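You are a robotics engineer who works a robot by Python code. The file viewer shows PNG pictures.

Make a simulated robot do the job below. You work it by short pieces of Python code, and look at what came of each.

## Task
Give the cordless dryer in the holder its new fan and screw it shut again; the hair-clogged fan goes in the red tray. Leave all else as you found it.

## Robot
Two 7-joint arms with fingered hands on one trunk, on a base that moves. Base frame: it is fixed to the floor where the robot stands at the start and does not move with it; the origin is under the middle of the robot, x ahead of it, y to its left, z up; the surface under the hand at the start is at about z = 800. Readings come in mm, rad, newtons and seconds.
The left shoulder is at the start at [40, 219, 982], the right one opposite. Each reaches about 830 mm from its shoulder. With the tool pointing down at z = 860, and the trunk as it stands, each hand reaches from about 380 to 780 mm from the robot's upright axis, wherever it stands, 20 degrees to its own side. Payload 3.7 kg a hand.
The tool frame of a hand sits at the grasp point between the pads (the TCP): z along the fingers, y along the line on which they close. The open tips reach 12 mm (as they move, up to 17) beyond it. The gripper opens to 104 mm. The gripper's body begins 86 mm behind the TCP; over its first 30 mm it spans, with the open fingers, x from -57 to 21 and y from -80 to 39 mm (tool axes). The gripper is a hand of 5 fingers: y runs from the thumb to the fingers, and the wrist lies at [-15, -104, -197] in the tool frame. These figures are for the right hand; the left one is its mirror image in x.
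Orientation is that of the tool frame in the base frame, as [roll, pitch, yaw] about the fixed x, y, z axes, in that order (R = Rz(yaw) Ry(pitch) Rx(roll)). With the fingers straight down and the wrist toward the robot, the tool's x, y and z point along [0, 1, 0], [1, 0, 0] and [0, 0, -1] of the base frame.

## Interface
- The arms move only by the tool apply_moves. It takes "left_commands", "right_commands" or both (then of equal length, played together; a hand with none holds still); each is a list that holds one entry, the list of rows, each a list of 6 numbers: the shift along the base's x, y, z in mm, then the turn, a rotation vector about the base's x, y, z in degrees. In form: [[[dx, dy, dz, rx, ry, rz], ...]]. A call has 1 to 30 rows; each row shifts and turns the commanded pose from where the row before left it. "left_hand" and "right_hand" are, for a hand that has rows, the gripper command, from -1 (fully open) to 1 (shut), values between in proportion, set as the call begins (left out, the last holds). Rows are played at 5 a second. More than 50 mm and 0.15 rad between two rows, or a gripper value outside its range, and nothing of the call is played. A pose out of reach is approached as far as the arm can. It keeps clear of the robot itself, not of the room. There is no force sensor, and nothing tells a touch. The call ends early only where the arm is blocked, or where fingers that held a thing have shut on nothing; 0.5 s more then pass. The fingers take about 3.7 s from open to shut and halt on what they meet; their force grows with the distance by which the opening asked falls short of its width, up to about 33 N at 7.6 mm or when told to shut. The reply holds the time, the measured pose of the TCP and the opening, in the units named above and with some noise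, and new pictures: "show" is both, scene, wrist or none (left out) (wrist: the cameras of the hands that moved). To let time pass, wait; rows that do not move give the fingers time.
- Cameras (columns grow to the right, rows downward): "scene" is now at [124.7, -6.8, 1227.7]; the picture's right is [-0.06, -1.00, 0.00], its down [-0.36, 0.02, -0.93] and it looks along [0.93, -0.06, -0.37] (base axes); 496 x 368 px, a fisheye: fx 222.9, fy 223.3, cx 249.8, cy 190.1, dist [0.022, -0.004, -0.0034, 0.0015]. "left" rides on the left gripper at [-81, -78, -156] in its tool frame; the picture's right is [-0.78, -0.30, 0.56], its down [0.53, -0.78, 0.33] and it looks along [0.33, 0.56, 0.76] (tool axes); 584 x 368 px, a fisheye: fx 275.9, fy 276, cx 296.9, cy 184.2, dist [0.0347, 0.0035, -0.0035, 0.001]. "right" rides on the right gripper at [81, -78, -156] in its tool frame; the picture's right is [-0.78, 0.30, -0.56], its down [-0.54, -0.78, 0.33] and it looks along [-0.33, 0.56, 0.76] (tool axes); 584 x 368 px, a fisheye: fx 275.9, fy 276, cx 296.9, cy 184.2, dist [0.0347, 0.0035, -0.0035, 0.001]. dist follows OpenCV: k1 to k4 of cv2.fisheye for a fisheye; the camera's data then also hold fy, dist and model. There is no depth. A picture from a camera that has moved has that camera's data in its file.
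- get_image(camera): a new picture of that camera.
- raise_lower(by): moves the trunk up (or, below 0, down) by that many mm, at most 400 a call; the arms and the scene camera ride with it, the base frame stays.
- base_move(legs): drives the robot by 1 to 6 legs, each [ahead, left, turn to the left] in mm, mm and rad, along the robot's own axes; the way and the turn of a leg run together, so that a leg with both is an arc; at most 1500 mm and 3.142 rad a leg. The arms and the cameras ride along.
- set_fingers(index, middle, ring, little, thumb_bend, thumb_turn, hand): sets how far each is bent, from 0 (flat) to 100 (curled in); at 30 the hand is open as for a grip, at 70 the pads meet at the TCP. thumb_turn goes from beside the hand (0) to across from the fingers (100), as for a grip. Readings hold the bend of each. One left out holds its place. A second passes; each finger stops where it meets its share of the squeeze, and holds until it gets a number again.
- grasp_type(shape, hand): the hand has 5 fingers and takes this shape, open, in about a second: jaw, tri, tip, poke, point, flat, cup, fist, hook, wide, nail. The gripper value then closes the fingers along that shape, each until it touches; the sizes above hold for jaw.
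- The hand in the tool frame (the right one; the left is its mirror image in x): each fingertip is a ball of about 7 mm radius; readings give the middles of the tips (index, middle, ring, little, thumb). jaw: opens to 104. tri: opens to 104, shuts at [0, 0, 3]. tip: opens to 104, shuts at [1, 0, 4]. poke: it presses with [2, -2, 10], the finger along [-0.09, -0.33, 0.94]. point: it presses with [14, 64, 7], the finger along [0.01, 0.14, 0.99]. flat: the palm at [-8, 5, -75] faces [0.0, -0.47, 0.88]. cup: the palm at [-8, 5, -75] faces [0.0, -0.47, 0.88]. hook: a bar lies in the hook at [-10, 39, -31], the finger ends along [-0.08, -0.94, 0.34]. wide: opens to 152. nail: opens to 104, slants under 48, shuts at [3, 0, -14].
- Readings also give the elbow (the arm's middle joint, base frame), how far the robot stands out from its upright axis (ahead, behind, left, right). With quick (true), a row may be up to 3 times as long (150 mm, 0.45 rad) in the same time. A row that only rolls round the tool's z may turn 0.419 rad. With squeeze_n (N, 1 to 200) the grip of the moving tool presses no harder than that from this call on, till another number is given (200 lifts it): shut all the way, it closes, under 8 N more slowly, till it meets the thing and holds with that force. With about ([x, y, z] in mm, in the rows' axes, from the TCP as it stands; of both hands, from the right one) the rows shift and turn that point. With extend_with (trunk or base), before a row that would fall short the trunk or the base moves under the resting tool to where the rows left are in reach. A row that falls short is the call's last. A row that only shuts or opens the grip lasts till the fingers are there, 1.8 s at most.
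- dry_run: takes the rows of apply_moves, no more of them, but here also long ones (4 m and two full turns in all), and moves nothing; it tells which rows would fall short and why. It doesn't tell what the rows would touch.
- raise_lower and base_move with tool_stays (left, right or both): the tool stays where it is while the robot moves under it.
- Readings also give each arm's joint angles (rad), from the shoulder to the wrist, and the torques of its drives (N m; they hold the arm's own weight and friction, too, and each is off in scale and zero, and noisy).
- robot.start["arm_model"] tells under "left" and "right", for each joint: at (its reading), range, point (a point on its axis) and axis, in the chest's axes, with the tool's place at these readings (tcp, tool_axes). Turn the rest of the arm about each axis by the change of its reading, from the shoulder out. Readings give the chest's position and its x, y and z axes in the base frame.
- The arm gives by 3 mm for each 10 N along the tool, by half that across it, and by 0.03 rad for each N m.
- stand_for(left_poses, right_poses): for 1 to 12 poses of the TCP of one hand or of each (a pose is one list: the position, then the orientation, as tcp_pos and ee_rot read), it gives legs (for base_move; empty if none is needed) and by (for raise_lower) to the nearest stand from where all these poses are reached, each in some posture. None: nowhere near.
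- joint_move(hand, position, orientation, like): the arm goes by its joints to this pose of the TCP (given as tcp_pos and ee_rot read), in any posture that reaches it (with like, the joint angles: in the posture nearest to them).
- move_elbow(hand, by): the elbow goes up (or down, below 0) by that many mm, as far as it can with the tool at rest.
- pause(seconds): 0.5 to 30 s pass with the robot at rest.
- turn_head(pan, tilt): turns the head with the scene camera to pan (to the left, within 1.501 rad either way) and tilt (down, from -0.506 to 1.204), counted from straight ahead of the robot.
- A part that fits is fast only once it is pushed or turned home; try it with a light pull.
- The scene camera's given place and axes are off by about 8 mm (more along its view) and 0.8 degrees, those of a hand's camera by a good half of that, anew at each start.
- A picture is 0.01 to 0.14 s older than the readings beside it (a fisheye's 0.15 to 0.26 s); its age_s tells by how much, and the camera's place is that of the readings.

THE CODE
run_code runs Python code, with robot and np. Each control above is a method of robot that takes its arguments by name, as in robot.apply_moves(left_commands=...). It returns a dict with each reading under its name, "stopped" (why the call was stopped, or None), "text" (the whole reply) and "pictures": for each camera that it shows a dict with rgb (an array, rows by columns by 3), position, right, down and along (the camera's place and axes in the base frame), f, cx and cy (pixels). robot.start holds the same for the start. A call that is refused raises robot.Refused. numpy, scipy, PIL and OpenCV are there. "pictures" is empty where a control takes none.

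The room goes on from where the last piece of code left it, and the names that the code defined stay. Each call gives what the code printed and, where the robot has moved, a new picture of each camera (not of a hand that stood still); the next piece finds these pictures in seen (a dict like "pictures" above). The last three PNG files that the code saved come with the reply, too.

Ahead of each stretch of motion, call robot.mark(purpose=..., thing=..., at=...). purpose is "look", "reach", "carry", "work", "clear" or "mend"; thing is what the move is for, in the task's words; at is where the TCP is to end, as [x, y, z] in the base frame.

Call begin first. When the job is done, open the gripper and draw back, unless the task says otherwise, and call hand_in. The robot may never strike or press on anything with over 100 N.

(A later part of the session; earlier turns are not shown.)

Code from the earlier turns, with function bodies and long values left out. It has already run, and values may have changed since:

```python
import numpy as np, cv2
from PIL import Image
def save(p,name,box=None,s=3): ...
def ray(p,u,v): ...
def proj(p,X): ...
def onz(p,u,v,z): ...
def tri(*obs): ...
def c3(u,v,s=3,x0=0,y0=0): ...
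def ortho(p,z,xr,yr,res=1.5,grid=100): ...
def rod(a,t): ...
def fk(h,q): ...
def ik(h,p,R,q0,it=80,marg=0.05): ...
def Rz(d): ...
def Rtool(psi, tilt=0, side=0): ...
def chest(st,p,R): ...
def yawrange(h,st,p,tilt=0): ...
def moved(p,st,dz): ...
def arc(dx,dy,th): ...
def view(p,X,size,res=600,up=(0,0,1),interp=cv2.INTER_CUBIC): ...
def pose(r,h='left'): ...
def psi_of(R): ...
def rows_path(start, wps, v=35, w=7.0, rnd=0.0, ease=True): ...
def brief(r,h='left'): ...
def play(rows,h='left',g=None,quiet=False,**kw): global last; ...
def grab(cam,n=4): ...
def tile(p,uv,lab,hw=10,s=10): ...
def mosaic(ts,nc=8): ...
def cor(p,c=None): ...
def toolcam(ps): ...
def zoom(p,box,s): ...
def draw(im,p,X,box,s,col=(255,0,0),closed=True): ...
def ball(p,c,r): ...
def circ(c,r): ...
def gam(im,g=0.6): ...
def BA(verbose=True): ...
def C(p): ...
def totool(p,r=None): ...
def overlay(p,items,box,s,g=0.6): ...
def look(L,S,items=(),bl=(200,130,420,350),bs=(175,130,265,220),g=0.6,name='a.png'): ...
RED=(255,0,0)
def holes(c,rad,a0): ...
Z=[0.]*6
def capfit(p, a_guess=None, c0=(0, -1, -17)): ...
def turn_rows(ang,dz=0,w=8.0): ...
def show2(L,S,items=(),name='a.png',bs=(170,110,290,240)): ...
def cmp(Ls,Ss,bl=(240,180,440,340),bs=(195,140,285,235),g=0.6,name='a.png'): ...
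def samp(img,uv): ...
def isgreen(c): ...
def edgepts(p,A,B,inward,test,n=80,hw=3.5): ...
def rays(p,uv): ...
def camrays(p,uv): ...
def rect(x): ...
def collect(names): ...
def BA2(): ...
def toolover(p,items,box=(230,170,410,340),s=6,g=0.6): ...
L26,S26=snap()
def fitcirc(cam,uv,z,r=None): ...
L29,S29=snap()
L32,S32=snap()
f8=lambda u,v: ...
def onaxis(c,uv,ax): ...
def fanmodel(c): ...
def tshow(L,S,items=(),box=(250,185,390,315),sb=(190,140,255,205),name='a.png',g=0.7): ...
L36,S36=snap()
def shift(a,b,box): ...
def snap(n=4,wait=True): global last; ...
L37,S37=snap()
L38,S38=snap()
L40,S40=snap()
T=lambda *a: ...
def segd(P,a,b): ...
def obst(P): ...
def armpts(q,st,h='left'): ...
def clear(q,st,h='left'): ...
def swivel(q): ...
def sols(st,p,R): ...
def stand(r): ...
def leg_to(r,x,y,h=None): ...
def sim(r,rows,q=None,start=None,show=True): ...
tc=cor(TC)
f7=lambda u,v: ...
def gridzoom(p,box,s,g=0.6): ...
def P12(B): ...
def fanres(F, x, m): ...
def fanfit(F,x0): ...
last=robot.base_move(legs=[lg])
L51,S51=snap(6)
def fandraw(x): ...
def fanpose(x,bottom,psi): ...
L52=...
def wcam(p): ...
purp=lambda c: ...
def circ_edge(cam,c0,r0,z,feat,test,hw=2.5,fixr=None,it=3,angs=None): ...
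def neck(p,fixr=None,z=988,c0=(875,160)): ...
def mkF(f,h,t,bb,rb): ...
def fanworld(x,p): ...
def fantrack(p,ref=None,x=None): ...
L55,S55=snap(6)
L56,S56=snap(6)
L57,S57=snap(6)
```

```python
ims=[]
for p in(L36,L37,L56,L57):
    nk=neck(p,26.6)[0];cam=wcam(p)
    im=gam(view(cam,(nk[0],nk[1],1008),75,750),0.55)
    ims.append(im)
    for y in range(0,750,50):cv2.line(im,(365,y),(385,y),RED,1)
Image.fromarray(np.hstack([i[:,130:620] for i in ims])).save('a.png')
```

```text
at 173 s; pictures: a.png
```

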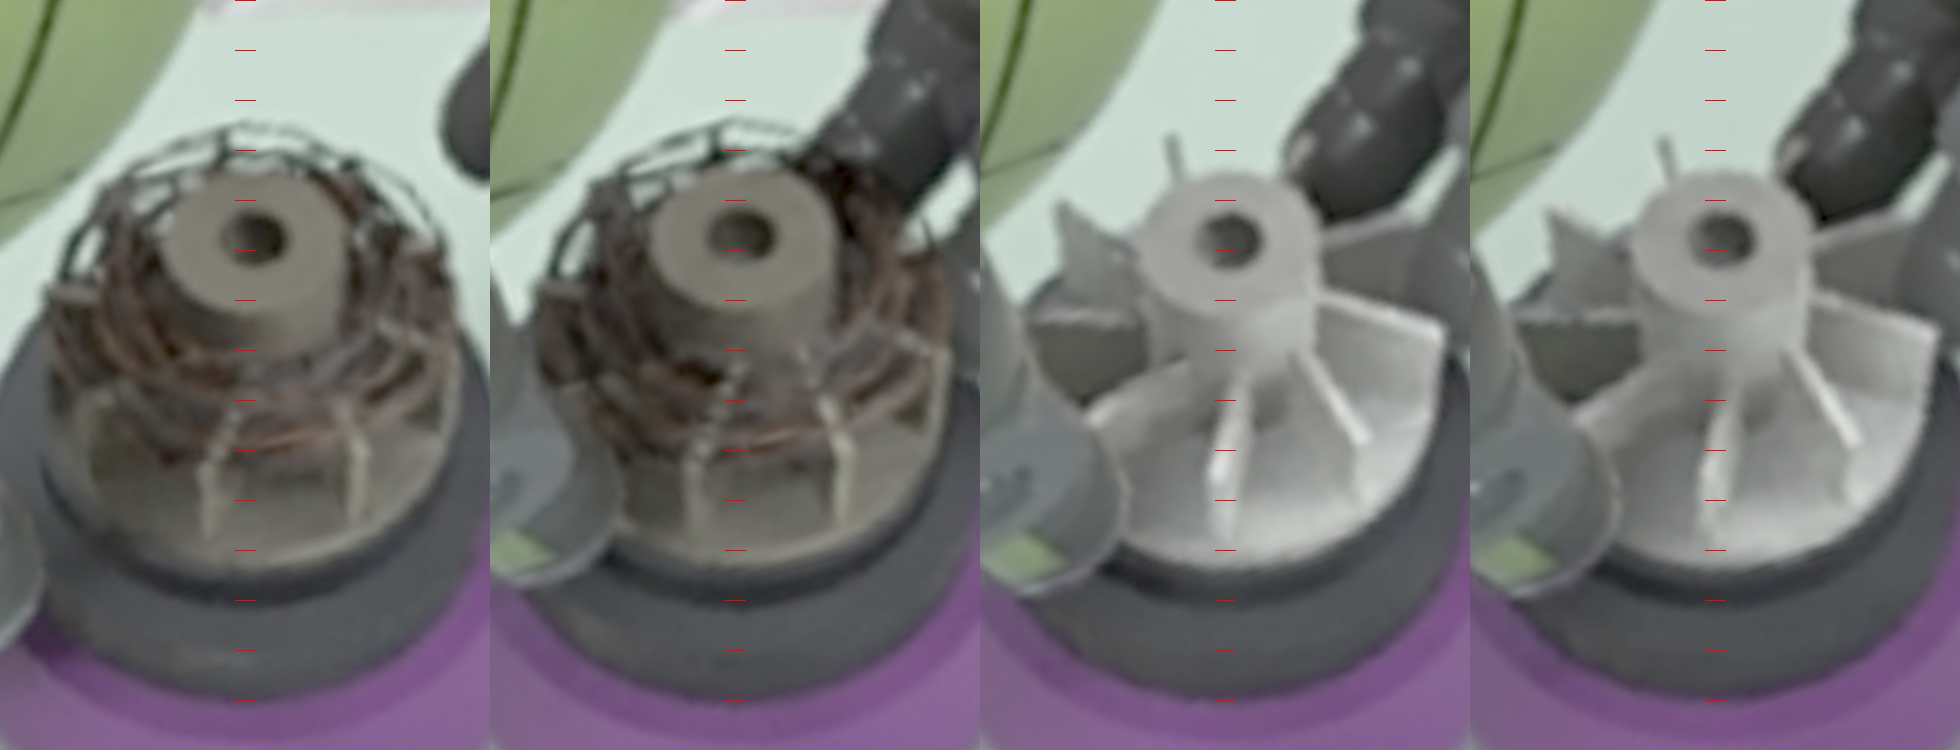

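```python
play([[0,0,d,0,0,0] for d in(3,3,2.5,1.2,0.8)],quiet=True)
L58,S58=snap(6);brief(last);print(last['left_fingertips'])
fantrack(L58)
def seatview(ps,z=1008,size=75,name='a.png'):
    ims=[]
    for p in ps:
        nk=neck(p,26.6)[0];im=gam(view(wcam(p),(nk[0],nk[1],z),size,750),0.55);ims.append(im)
        for y in range(0,750,50):cv2.line(im,(365,y),(385,y),RED,1)
    Image.fromarray(np.hstack([i[:,100:650] for i in ims])).save(name)
seatview([L37,L57,L58])
```

```text
t 174.8 stop None p [ 879.1  154.2 1019.9] psi -55.0 z [-0.012 -0.054 -0.998] w 24.6 
  q [1.562, 1.037, -1.511, 1.189, 1.92, -1.03, -0.55] tq [15.3, -1.77, 5.91, -0.4, 0.31, 0.77, -0.3] el [561.8, 379.6, 1201.4] chest [197.5, -0.3, 1201.1]
[[-9.6, 15.7, 4.9], [8.0, 16.3, 3.8], [24.9, -3.5, -66.3], [37.1, -4.4, -71.3], [-0.4, -29.7, 3.2]]
hub shift [-0.481  0.221] 0.841 rim shift [-1.053  0.02 ] 0.882
neck (array([876.07, 161.06,  26.6 ]), 55, 0.07) bottom [ 874.77  161.11 1009.51] bottom-neck [-1.3   0.05]
at 175 s; pictures: scene, a.png
```

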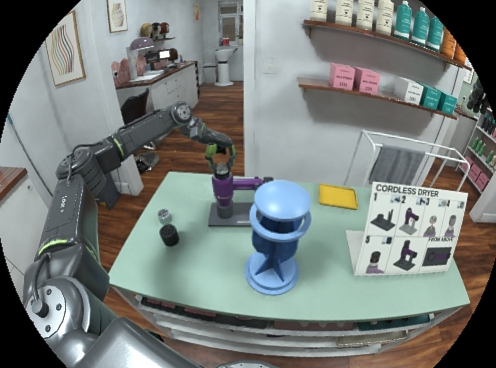

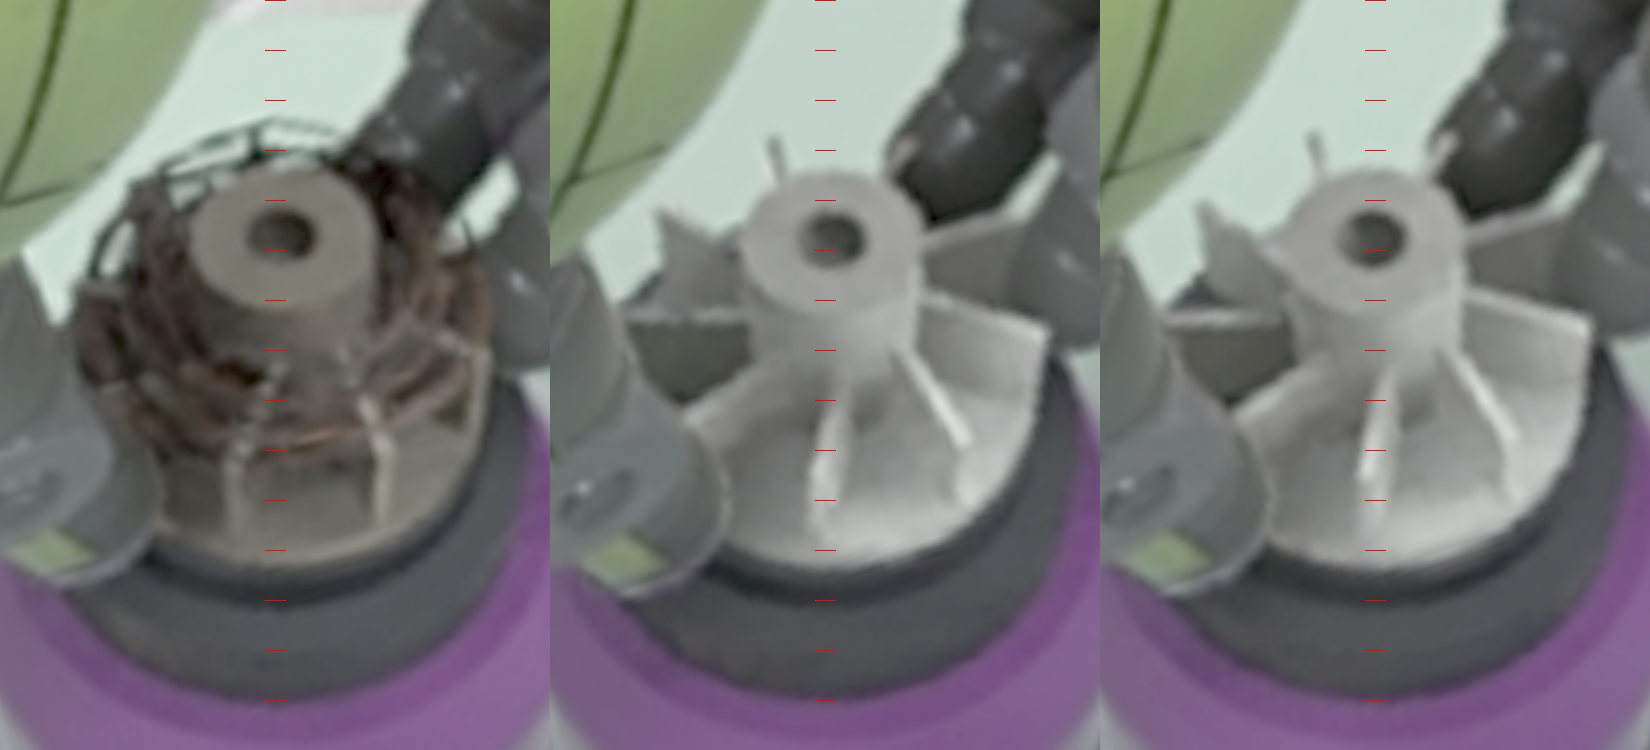

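```python
play([[0,0,0.75,0,0,0]]*2,quiet=True)
L59,S59=snap(6);brief(last);print(last['left_fingertips'])
fantrack(L59)
seatview([L57,L58,L59])
```

```text
t 175.8 stop None p [ 879.2  154.7 1021.4] psi -55.0 z [-0.013 -0.055 -0.998] w 24.6 
  q [1.564, 1.033, -1.51, 1.185, 1.92, -1.033, -0.548] tq [15.46, -2.63, 6.24, -0.38, 0.37, 0.77, -0.31] el [562.0, 378.3, 1201.7] chest [197.4, -0.2, 1201.1]
[[-9.6, 15.7, 4.9], [8.0, 16.3, 3.8], [24.9, -3.5, -66.3], [37.1, -4.4, -71.3], [-0.4, -29.7, 3.2]]
hub shift [-0.511  0.169] 0.984 rim shift [-0.967  0.148] 0.885
neck (array([875.8, 161.8,  26.6]), 55, 0.06) bottom [ 874.89  161.58 1011.01] bottom-neck [-0.91 -0.22]
at 176 s; pictures: scene, a.png
```

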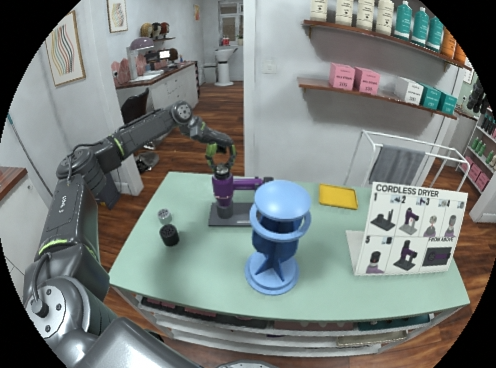

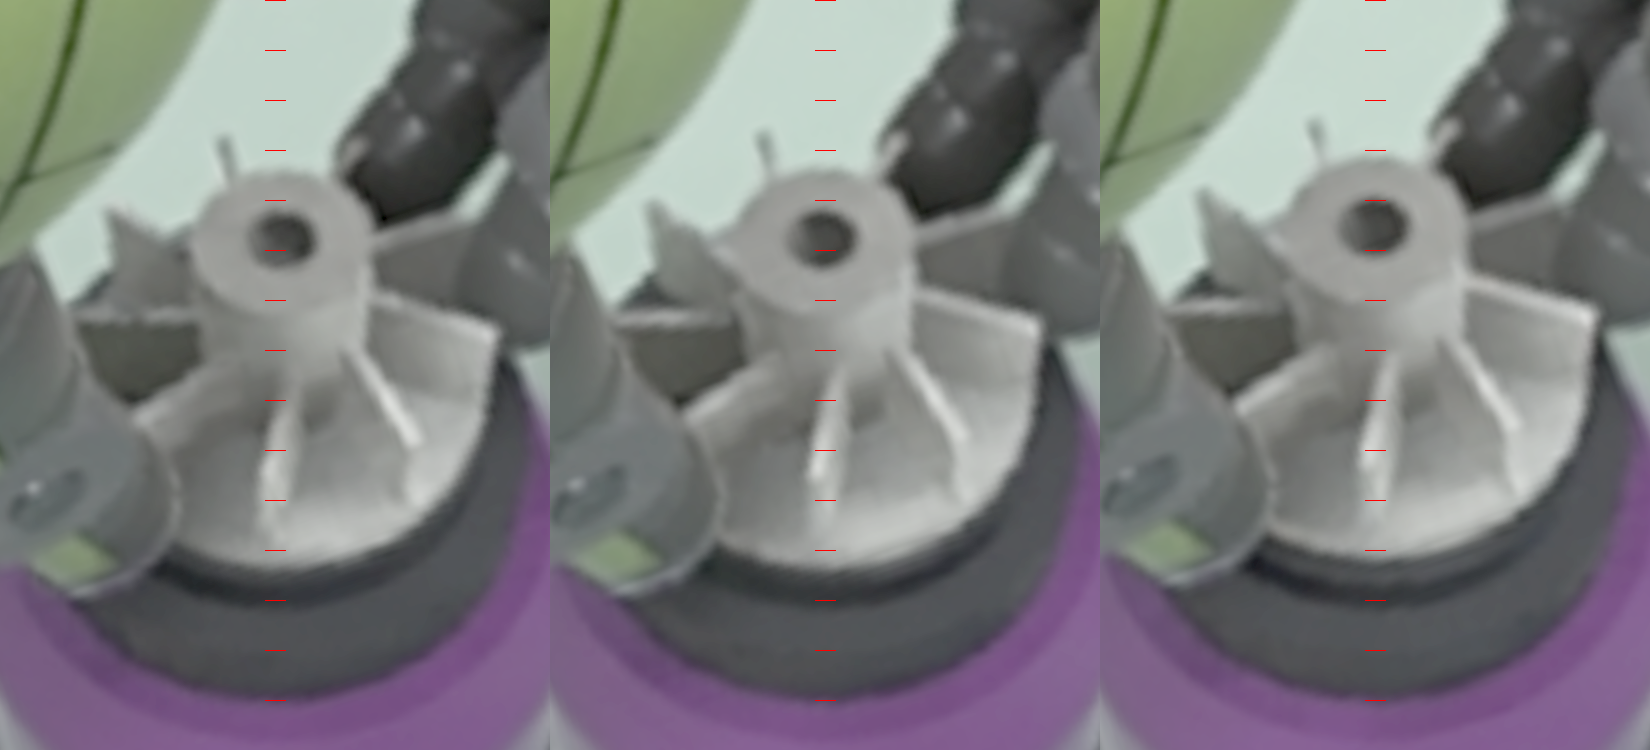

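```python
robot.mark(purpose="work",thing="press the new fan home on its shaft",at=[878,154,1018])
up=[[0,0,d,0,0,0] for d in(3,4,4,2)]
dn=[[0,0,-d,0,0,0] for d in(2,3,3,3,2.5,2,2,2,2,2,2,1.5,1.2)]
print(sum(r[2] for r in up+dn))
play(up+dn,g=1,squeeze_n=26,quiet=True)
L60,S60=snap(6);brief(last);print(last['left_fingertips'])
fantrack(L60)
seatview([L37,L57,L60])
```

```text
-15.2
t 180.1 stop None p [ 878.7  153.4 1018.7] psi -54.6 z [-0.008 -0.054 -0.998] w 23.0 
  q [1.541, 1.025, -1.492, 1.169, 1.909, -1.026, -0.552] tq [6.21, -4.81, 0.37, 0.1, -0.22, 0.12, -0.47] el [564.8, 373.9, 1198.5] chest [193.6, -0.1, 1202.1]
[[-10.7, 13.7, 3.6], [8.3, 16.1, 4.2], [24.9, -3.5, -66.3], [37.1, -4.4, -71.3], [0.1, -30.1, 3.4]]
hub shift [-1.008 -0.65 ] 0.979 rim shift [-1.298  0.188] 0.875
neck (array([874.99, 160.71,  26.6 ]), 55, 0.04) bottom [ 874.9   159.83 1008.31] bottom-neck [-0.09 -0.88]
at 180 s; pictures: scene, left, a.png
```

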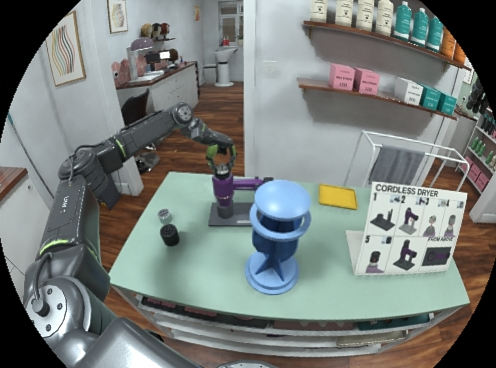

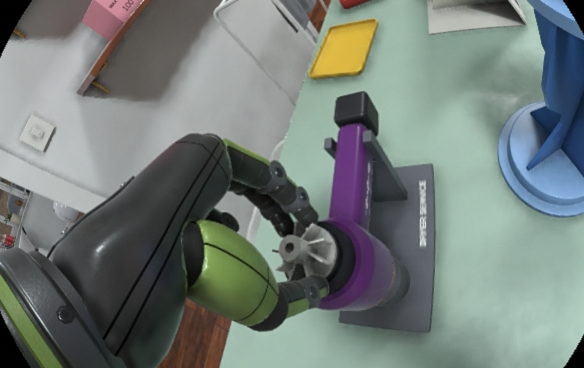

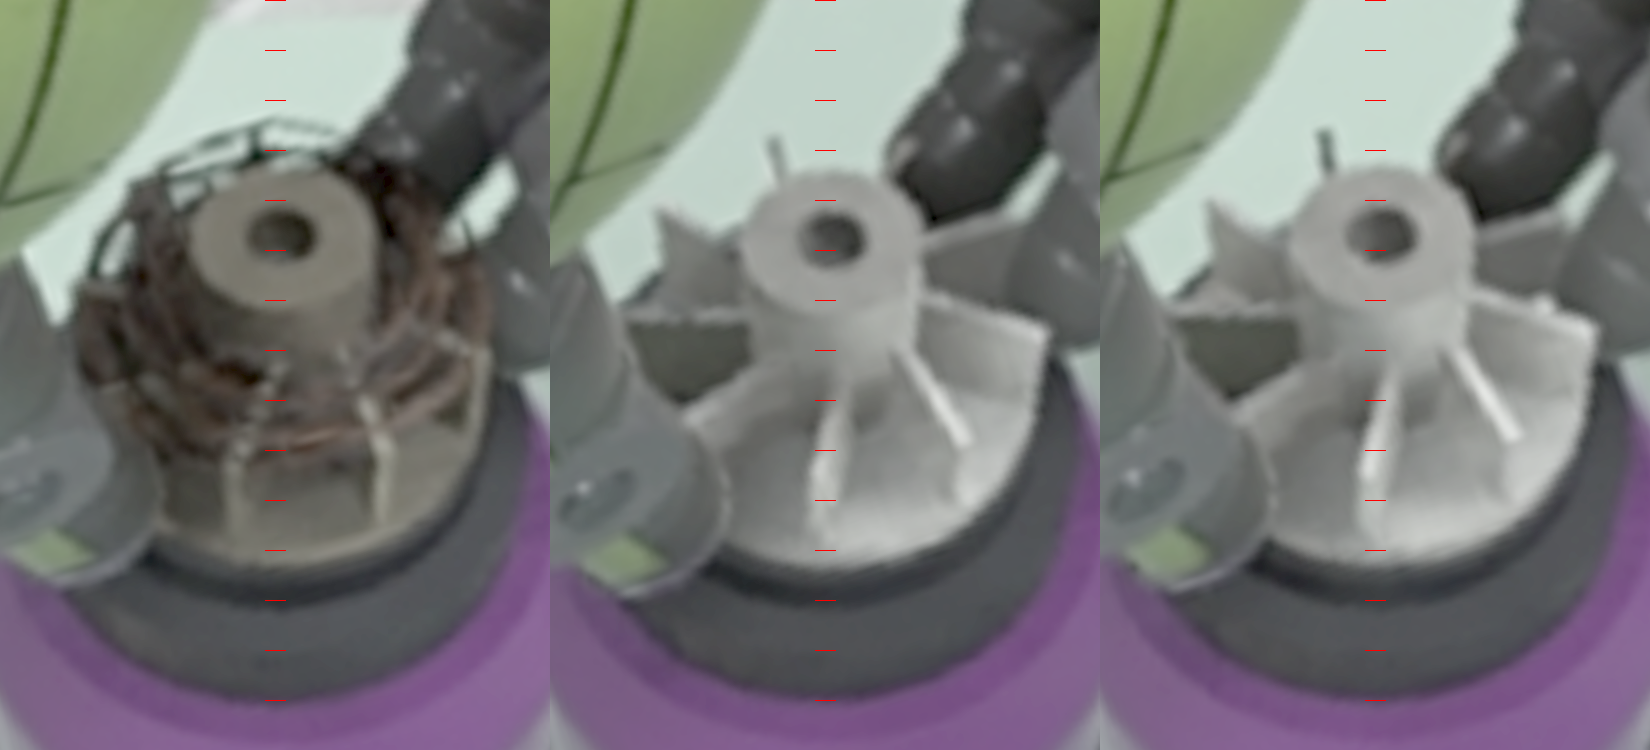

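```python
ims=[]
for p in(L40,L52,L51):
    nk=neck(p,26.6)[0];im=gam(view(wcam(p),(nk[0],nk[1],1008),75,750),0.45);ims.append(im)
    for y in range(0,750,50):cv2.line(im,(375,y),(375,y+12),RED,1)
Image.fromarray(np.hstack([i[:,60:690] for i in ims])).save('a.png')
cp=np.array([[803,-295,1067],[803,-715,1067],[654,-296,802]],float)
def cardview(p,res=0.25):
    u=np.arange(0,420,res)/420;v=np.arange(0,305,res)/305;U,Vv=np.meshgrid(u,v);X=cp[0]+U.reshape(-1,1)*(cp[1]-cp[0])+Vv.reshape(-1,1)*(cp[2]-cp[0]);uv=proj(C(p),X).astype(np.float32)
    return cv2.remap(p['rgb'],uv[:,0].reshape(U.shape),uv[:,1].reshape(U.shape),cv2.INTER_CUBIC)
R60=grab('right',8);Image.fromarray(cardview(R60)).save('b.png')
```

```text
at 180 s; pictures: a.png, b.png
```

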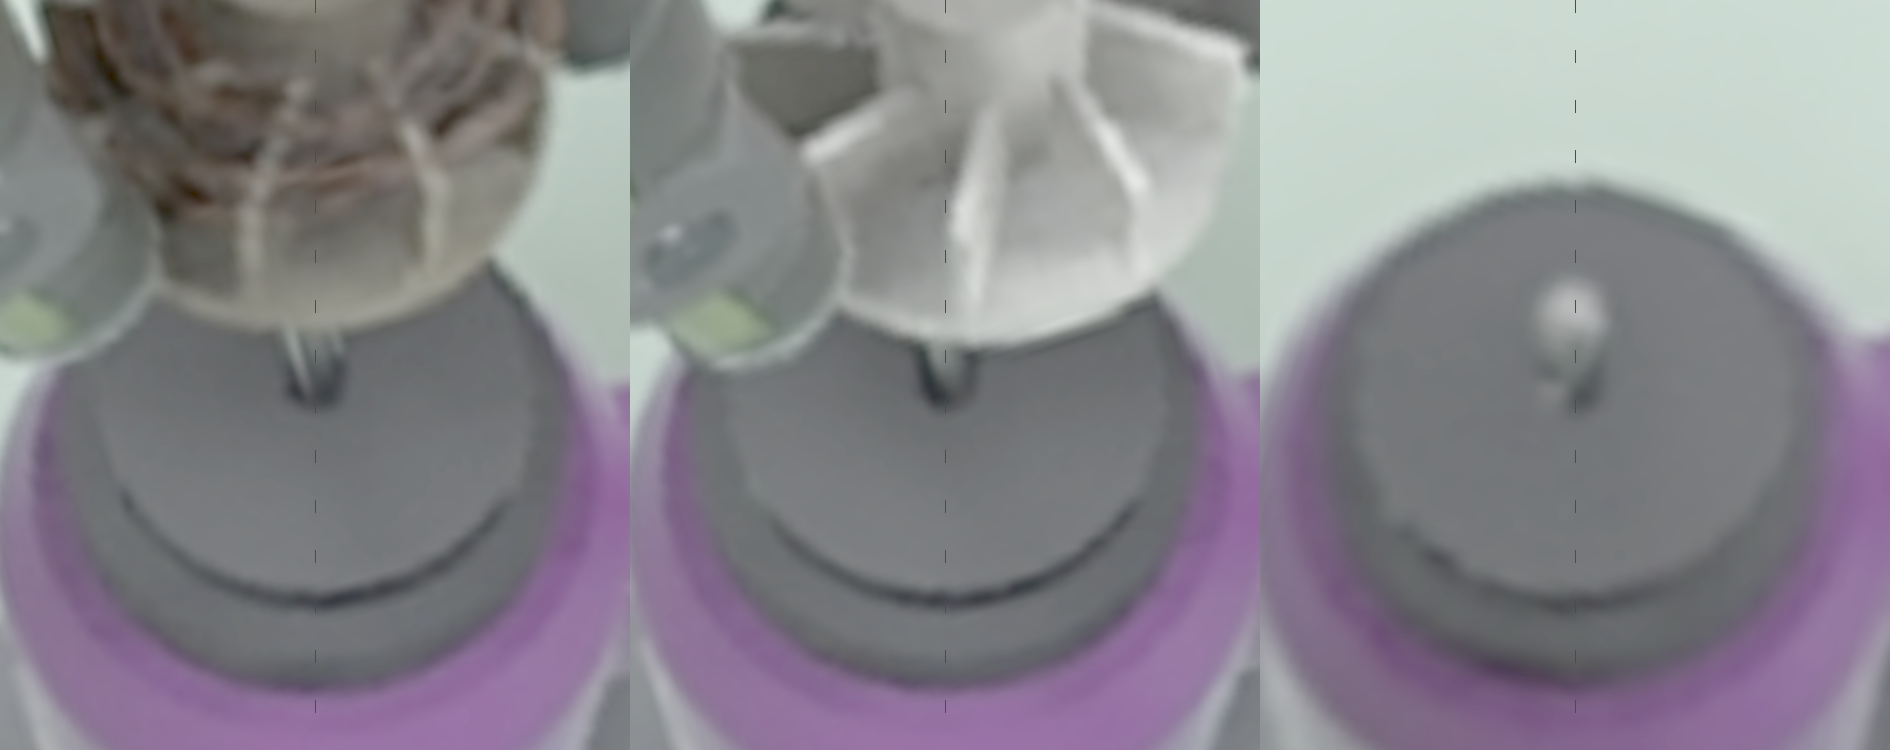

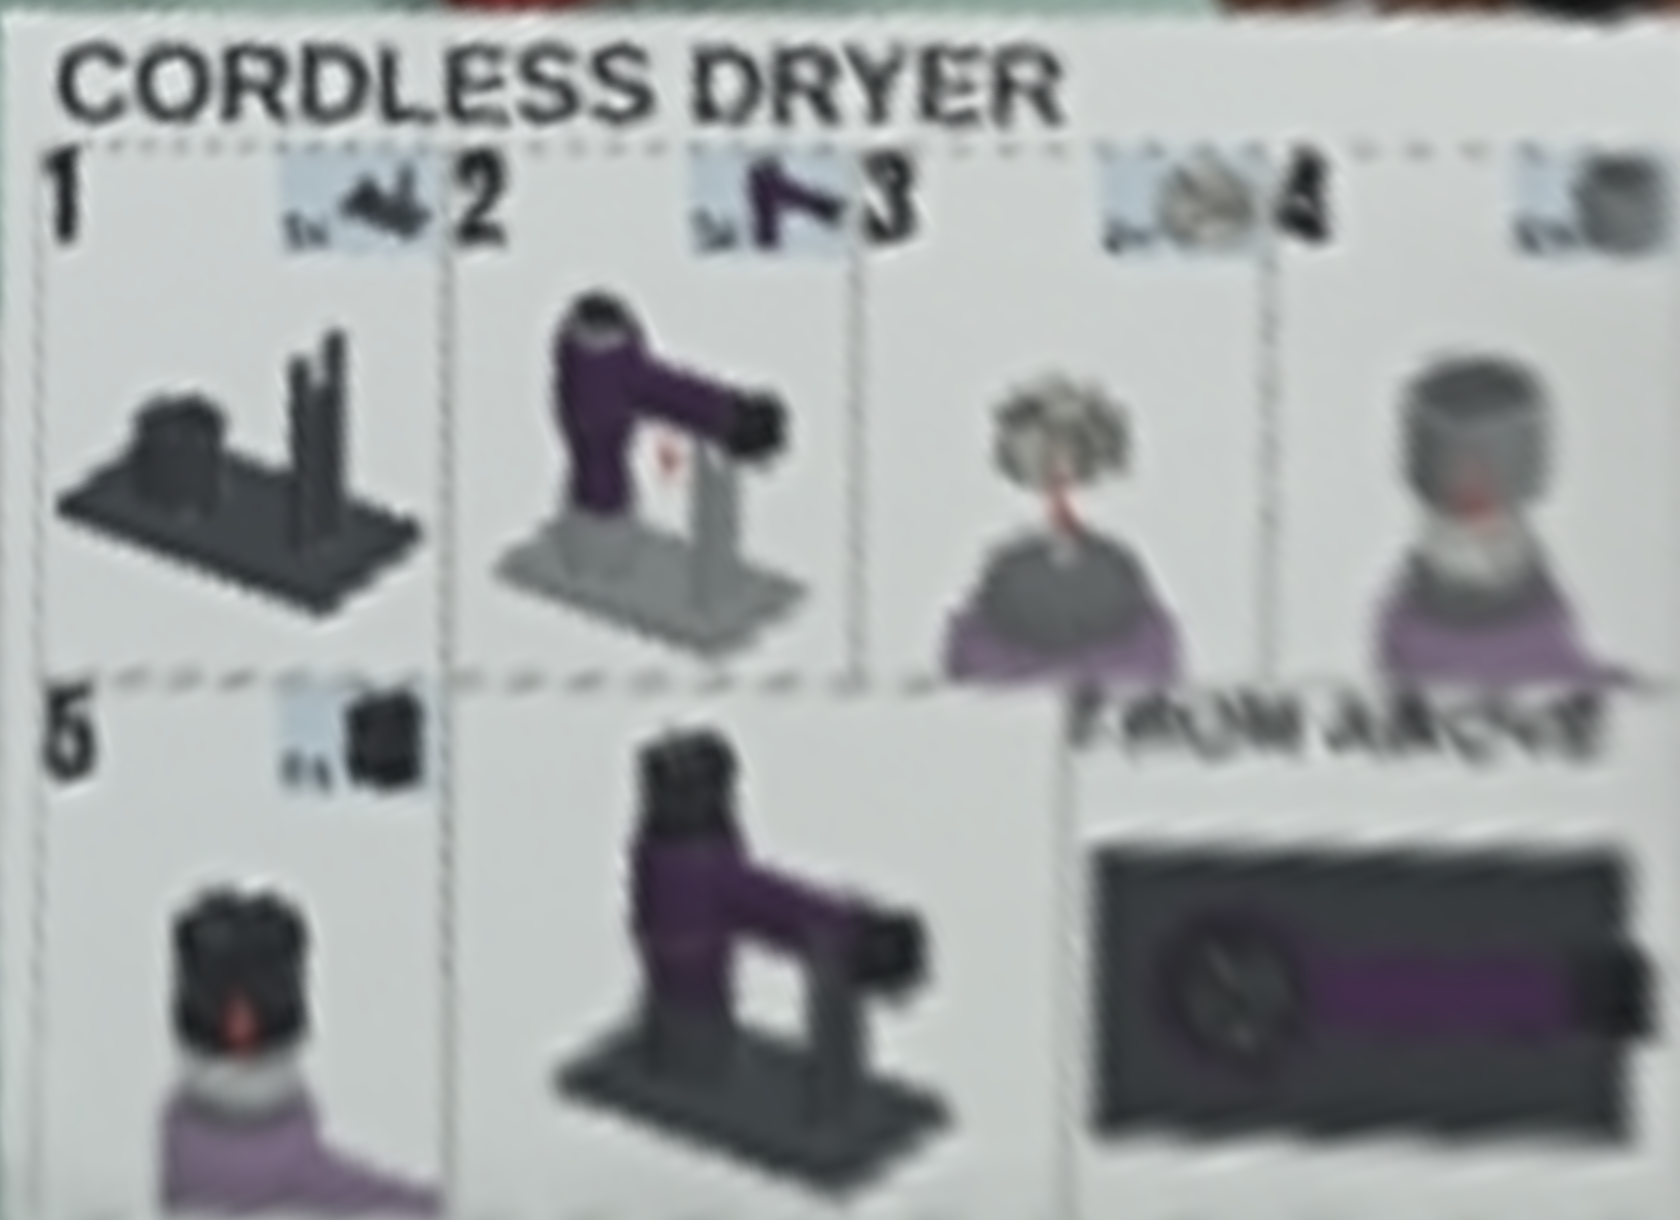

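```python
robot.mark(purpose="clear",thing="new fan",at=[876,158,1060])
play([[0,0,d,0,0,0] for d in(3,4,3,1.5)],quiet=True)
play([Z],g=-0.35,quiet=True)
L61,S61=snap(6);brief(last);print(last['left_fingertips'])
seatview([L36,L60,L61])
```

```text
t 183.3 stop None p [ 878.4  153.9 1019.3] psi -55.0 z [-0.012 -0.054 -0.998] w 67.8 
  q [1.545, 1.033, -1.487, 1.187, 1.908, -1.035, -0.548] tq [15.4, -2.44, 6.01, -0.19, 0.33, 0.74, -0.21] el [563.6, 381.4, 1201.6] chest [197.8, -0.2, 1200.9]
[[-8.9, 42.1, 3.4], [8.4, 41.7, 4.0], [25.1, -6.9, -54.9], [36.3, -9.9, -62.3], [-0.2, -43.7, 1.6]]
at 183 s; pictures: scene, left, a.png
```

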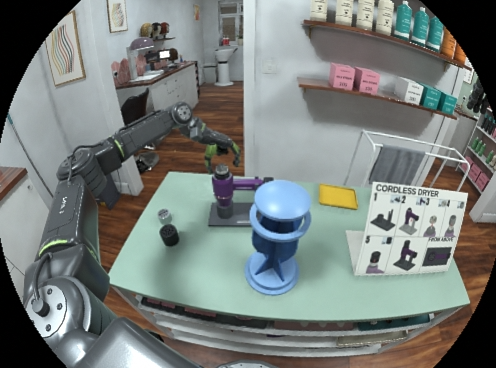

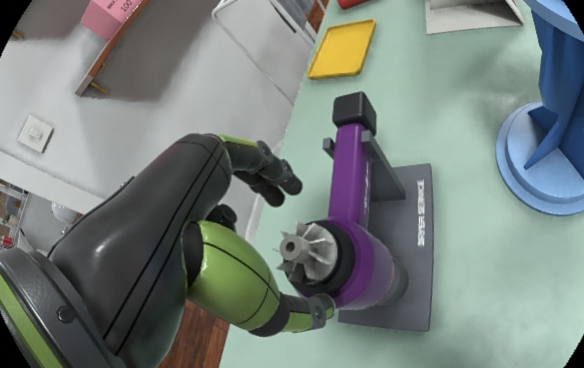

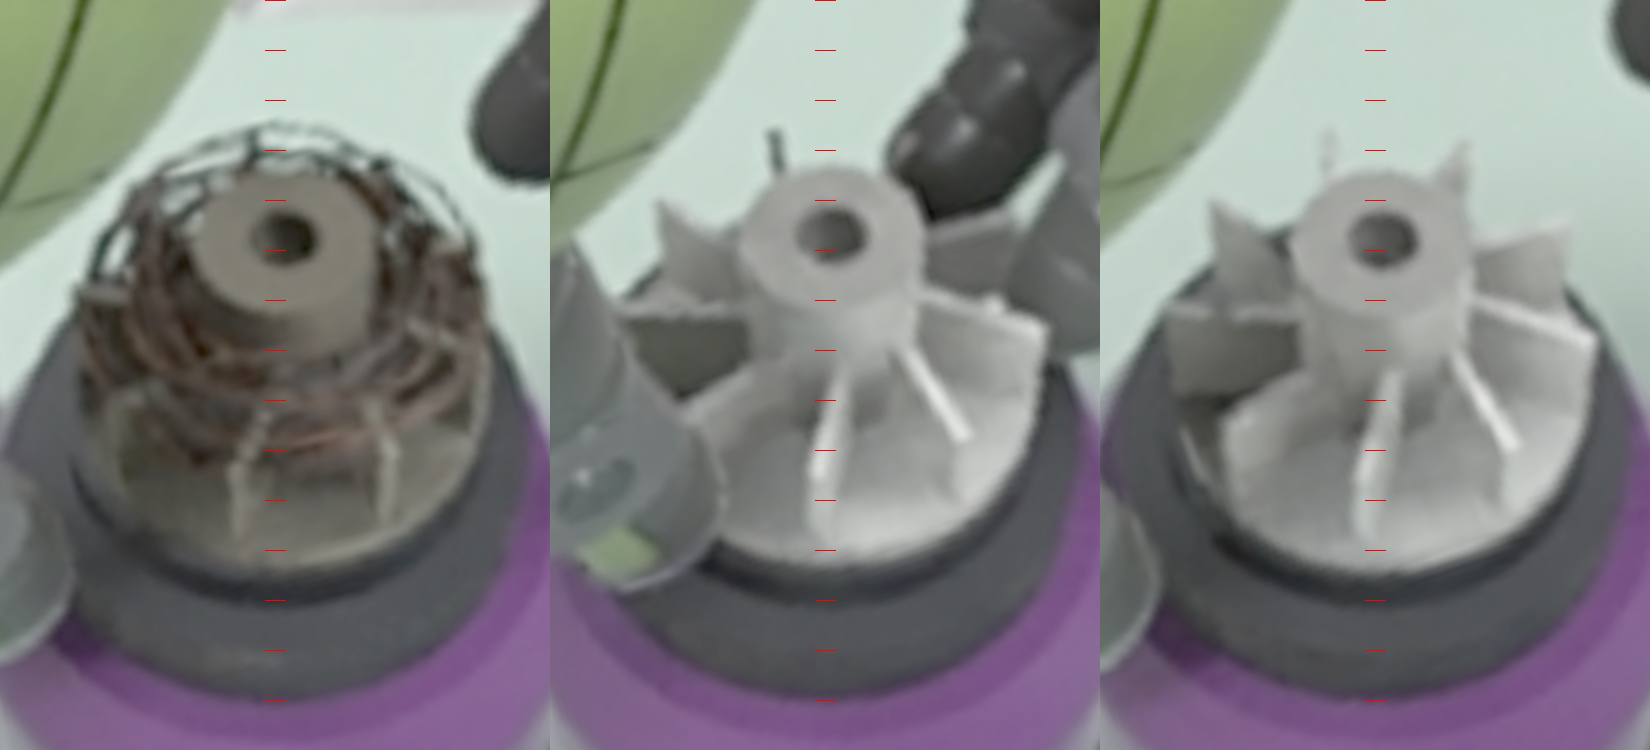

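```python
robot.mark(purpose="reach",thing="mesh filter",at=[821,390,824])
p0,R0_=pose(last)
rows=rows_path((p0,R0_),[([p0[0]-2,p0[1]+4,1066],Rtool(-55)),([855,275,1066],Rtool(-48)),([821,390,890],Rtool(-35)),([821,390,862],Rtool(-35))],v=30,rnd=0.7)
sim(last,rows);t=robot.dry_run(left_commands=[rows+[[0,0,-40,0,0,0]]])['text'];print(t)
if t.startswith('every'):
    play(rows,quiet=True);L62,S62=snap();brief(last)
    zt=pose(last)[0][2]-838.6
    tshow(L62,S62,[(circ([0,0,zt],21.5),RED),(circ([0,0,zt],0.4),RED)],sb=(130,180,195,245))
```

```text
[(1031, -4, 'd26', ''), (1052, -5, 'd47', ''), (1065, -6, 'd60', ''), (1066, -6, 'd61', ''), (1066, -7, 'd65', ''), (1066, -7, 'd75', ''), (1057, -6, 'd80', ''), (1035, -4, 'd77', ''), (1012, -2, 'd78', ''), (988, 1, 'd85', ''), (965, 4, 'd98', ''), (942, 8, 'd113', ''), (918, 11, 'd129', ''), (894, 15, 'd143', ''), (873, 18, 'd148', ''), (862, 20, 'd148', '')] [ 1.21  1.41 -1.65  1.16  2.22 -0.65 -0.88]
every row is in reach
left fingertips at the last pose, as now bent (base frame): [[851.0, 360.0, 818.0], [860.0, 373.0, 817.0], [829.0, 415.0, 876.0], [834.0, 425.0, 883.0], [785.0, 415.0, 819.0]]
t 187.5 stop None p [819.8 390.1 860.6] psi -35.2 z [-0.003  0.003 -1.   ] w 67.8 
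  q [1.154, 1.412, -1.573, 1.173, 2.194, -0.656, -0.864] tq [10.0, 3.76, 5.25, -0.59, 0.27, 0.63, -0.25] el [468.6, 463.4, 1176.0] chest [197.3, 1.6, 1201.3]
at 187 s; pictures: scene, left, a.png
```

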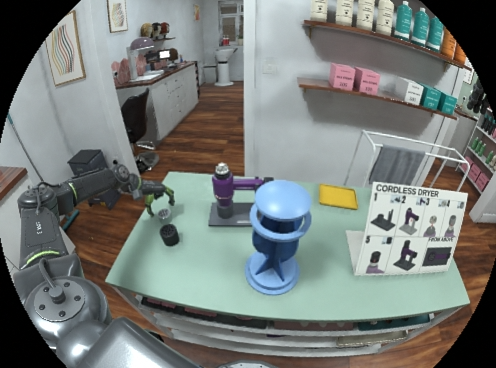

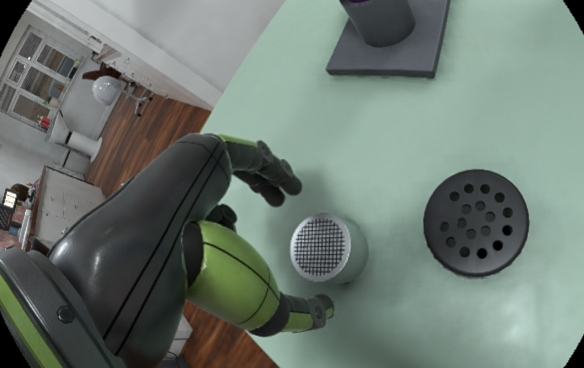

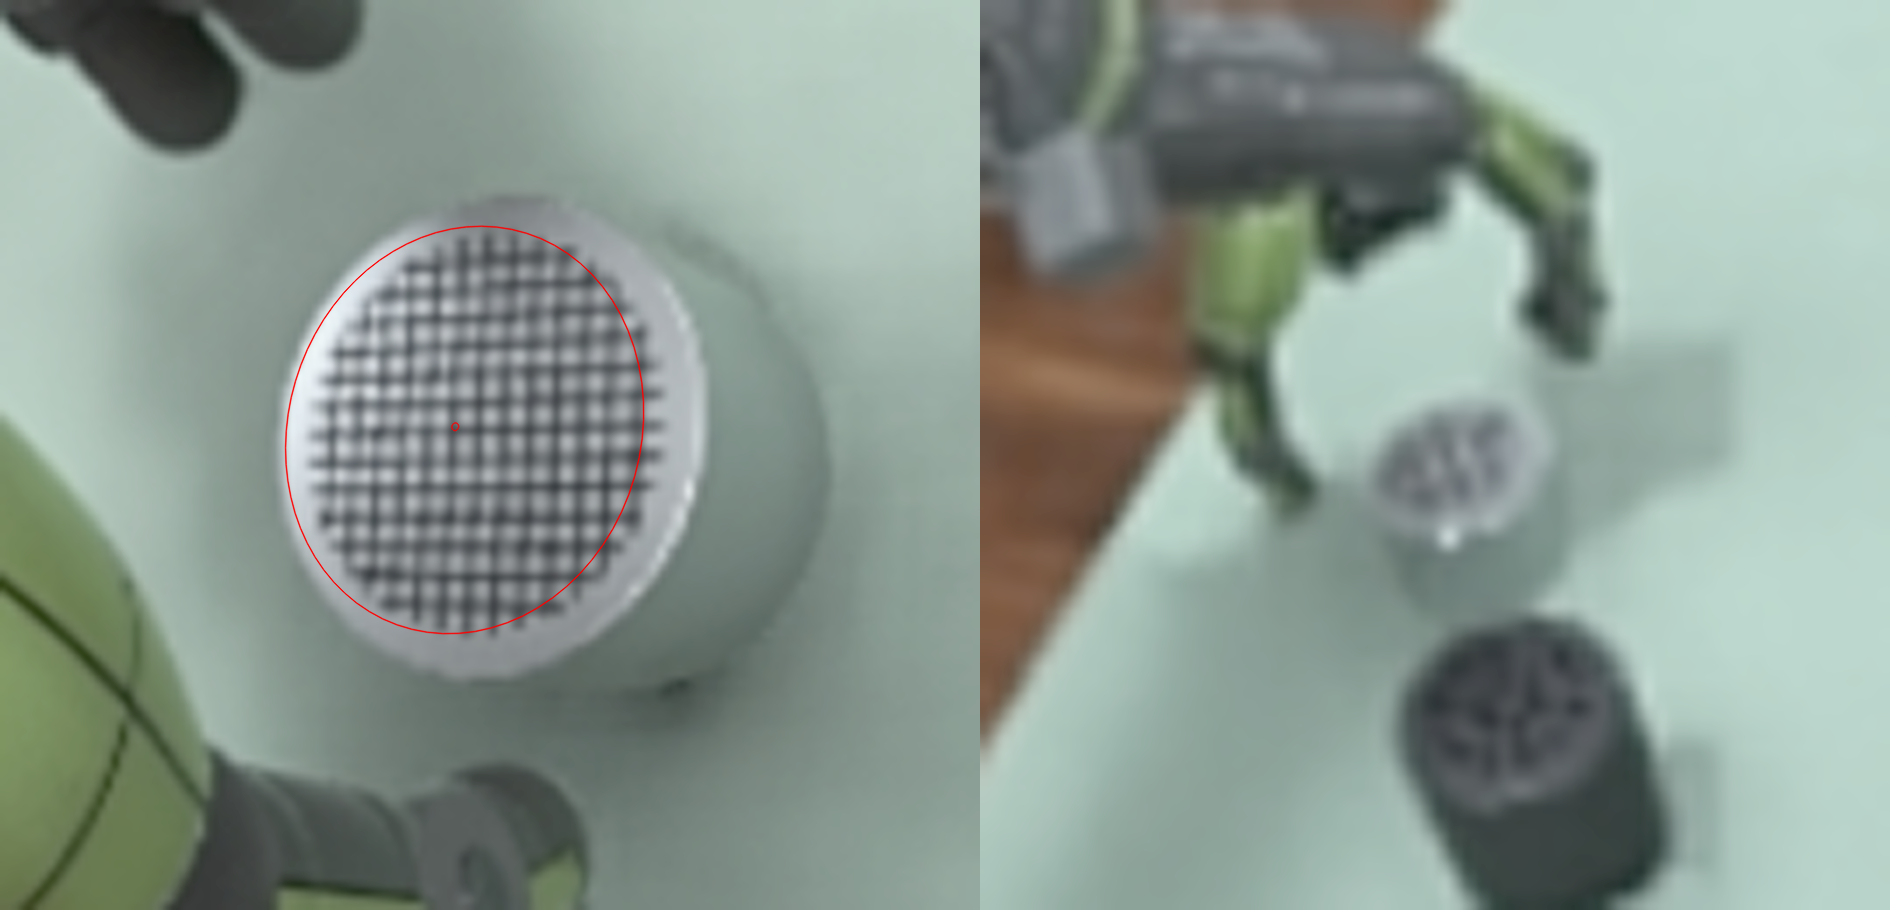

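```python
tp,R=pose(last)
u62=[f7(*u) for u in[(500,230),(662,410),(468,635),(307,450),(600,580),(375,280),(610,275),(350,580)]]
for z in(zt,zt+2,zt+4):print(z,fitcirc(tc,u62,z))
X=fitcirc(tc,u62,zt+2)[0];d=R@np.array([X[0],X[1],0])
play(rows_path((tp,R),[([tp[0]+d[0],tp[1]+d[1],848],Rtool(-35)),([tp[0]+d[0],tp[1]+d[1],822.5],Rtool(-35))],v=11,rnd=0.5),quiet=True)
L63,S63=snap();brief(last)
it=[(circ([0,0,-15],21.5),RED)]
Image.fromarray(np.hstack([toolover(p,it,(245,180,365,310),5,0.8) for p in(L26,L32,L63)])).save('a.png')
```

```text
22.0 (array([-2.11, -1.39, 21.28]), 0.19)
24.0 (array([-1.2 , -0.6 , 21.53]), 0.19)
26.0 (array([-0.28,  0.19, 21.78]), 0.19)
t 189.6 stop None p [819.7 388.5 822.8] psi -34.6 z [ 0.008 -0.005 -1.   ] w 67.8 
  q [1.11, 1.358, -1.648, 1.107, 2.367, -0.569, -1.007] tq [9.71, 4.76, 4.98, -1.42, 0.31, 0.5, -0.27] el [481.2, 453.7, 1161.2] chest [197.3, 1.6, 1201.0]
at 190 s; pictures: scene, left, a.png
```

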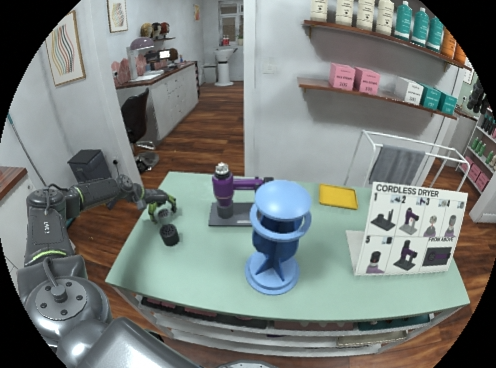

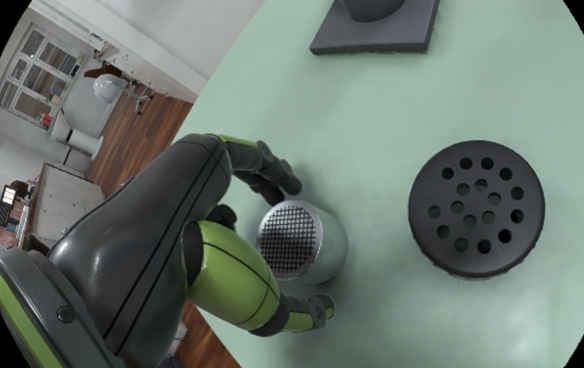

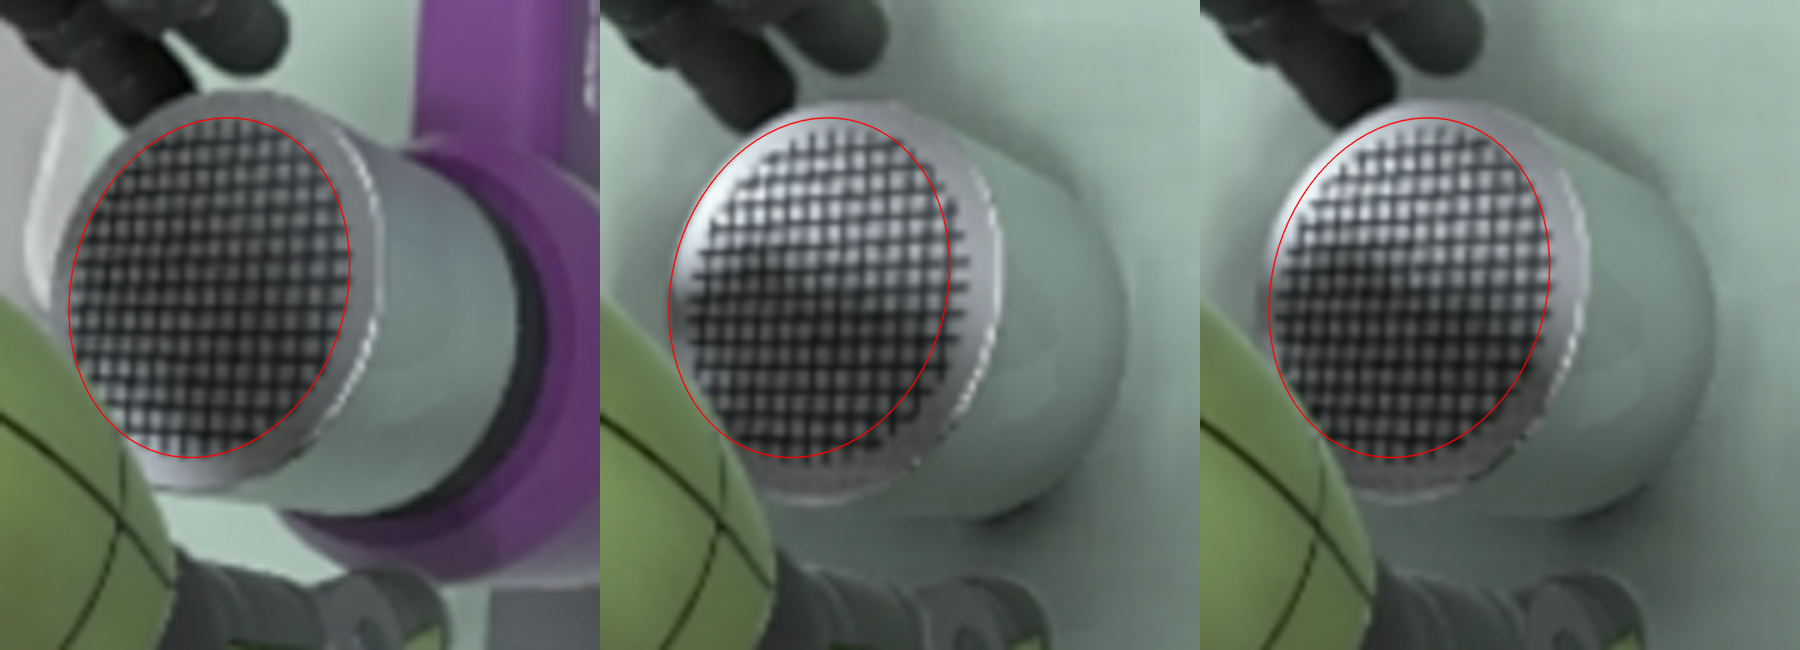

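```python
play([[0,0,-2,0,0,0]],quiet=True)
play([Z],g=1,squeeze_n=20);print(last['left_fingertips'])
L64,S64=snap(wait=False)
robot.mark(purpose="carry",thing="mesh filter back over the fan",at=[874,160,1021])
p0,R0_=pose(last)
rows=rows_path((p0,R0_),[([p0[0],p0[1],880],Rtool(-35)),([852,285,1080],Rtool(-48)),([874.3,185,1078],Rtool(-55)),([874.3,160,1068],Rtool(-55))],v=30,rnd=0.7)
if 36<last['left_width']<48:
    play(rows,quiet=True);L65,S65=snap();brief(last);print(last['left_fingertips'])
    cmp([L29,L65],[S29,S65],g=0.7)
```

```text
t 191.9 stop None p [818.1 389.7 819.7] psi -34.6 z [ 0.007 -0.006 -1.   ] w 41.2 
  q [1.103, 1.354, -1.644, 1.1, 2.375, -0.569, -1.016] tq [9.68, 4.89, 4.71, -1.8, 0.3, 0.48, -0.34] el [480.1, 457.6, 1160.3] chest [197.2, 1.5, 1201.0]
   ["left joints allow a turn about the tool's z of: [0.698, -0.175]"]
[[-7.1, 28.1, 3.9], [8.4, 27.2, 3.8], [24.3, -6.8, -61.0], [35.3, -7.8, -67.9], [0.2, -29.5, 3.5]]
t 196.2 stop None p [ 876.7  160.2 1069. ] psi -54.9 z [-0.002  0.003 -1.   ] w 41.2 
  q [1.681, 1.025, -1.518, 1.192, 1.855, -1.148, -0.485] tq [15.61, -3.33, 6.06, -0.53, 0.29, 0.72, -0.35] el [562.4, 379.3, 1224.5] chest [197.4, 1.7, 1201.1]
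[[-7.1, 28.1, 3.9], [9.4, 27.1, 3.3], [24.5, -5.2, -65.1], [36.4, -5.8, -70.6], [0.2, -29.5, 3.5]]
at 196 s; pictures: scene, left, a.png
```

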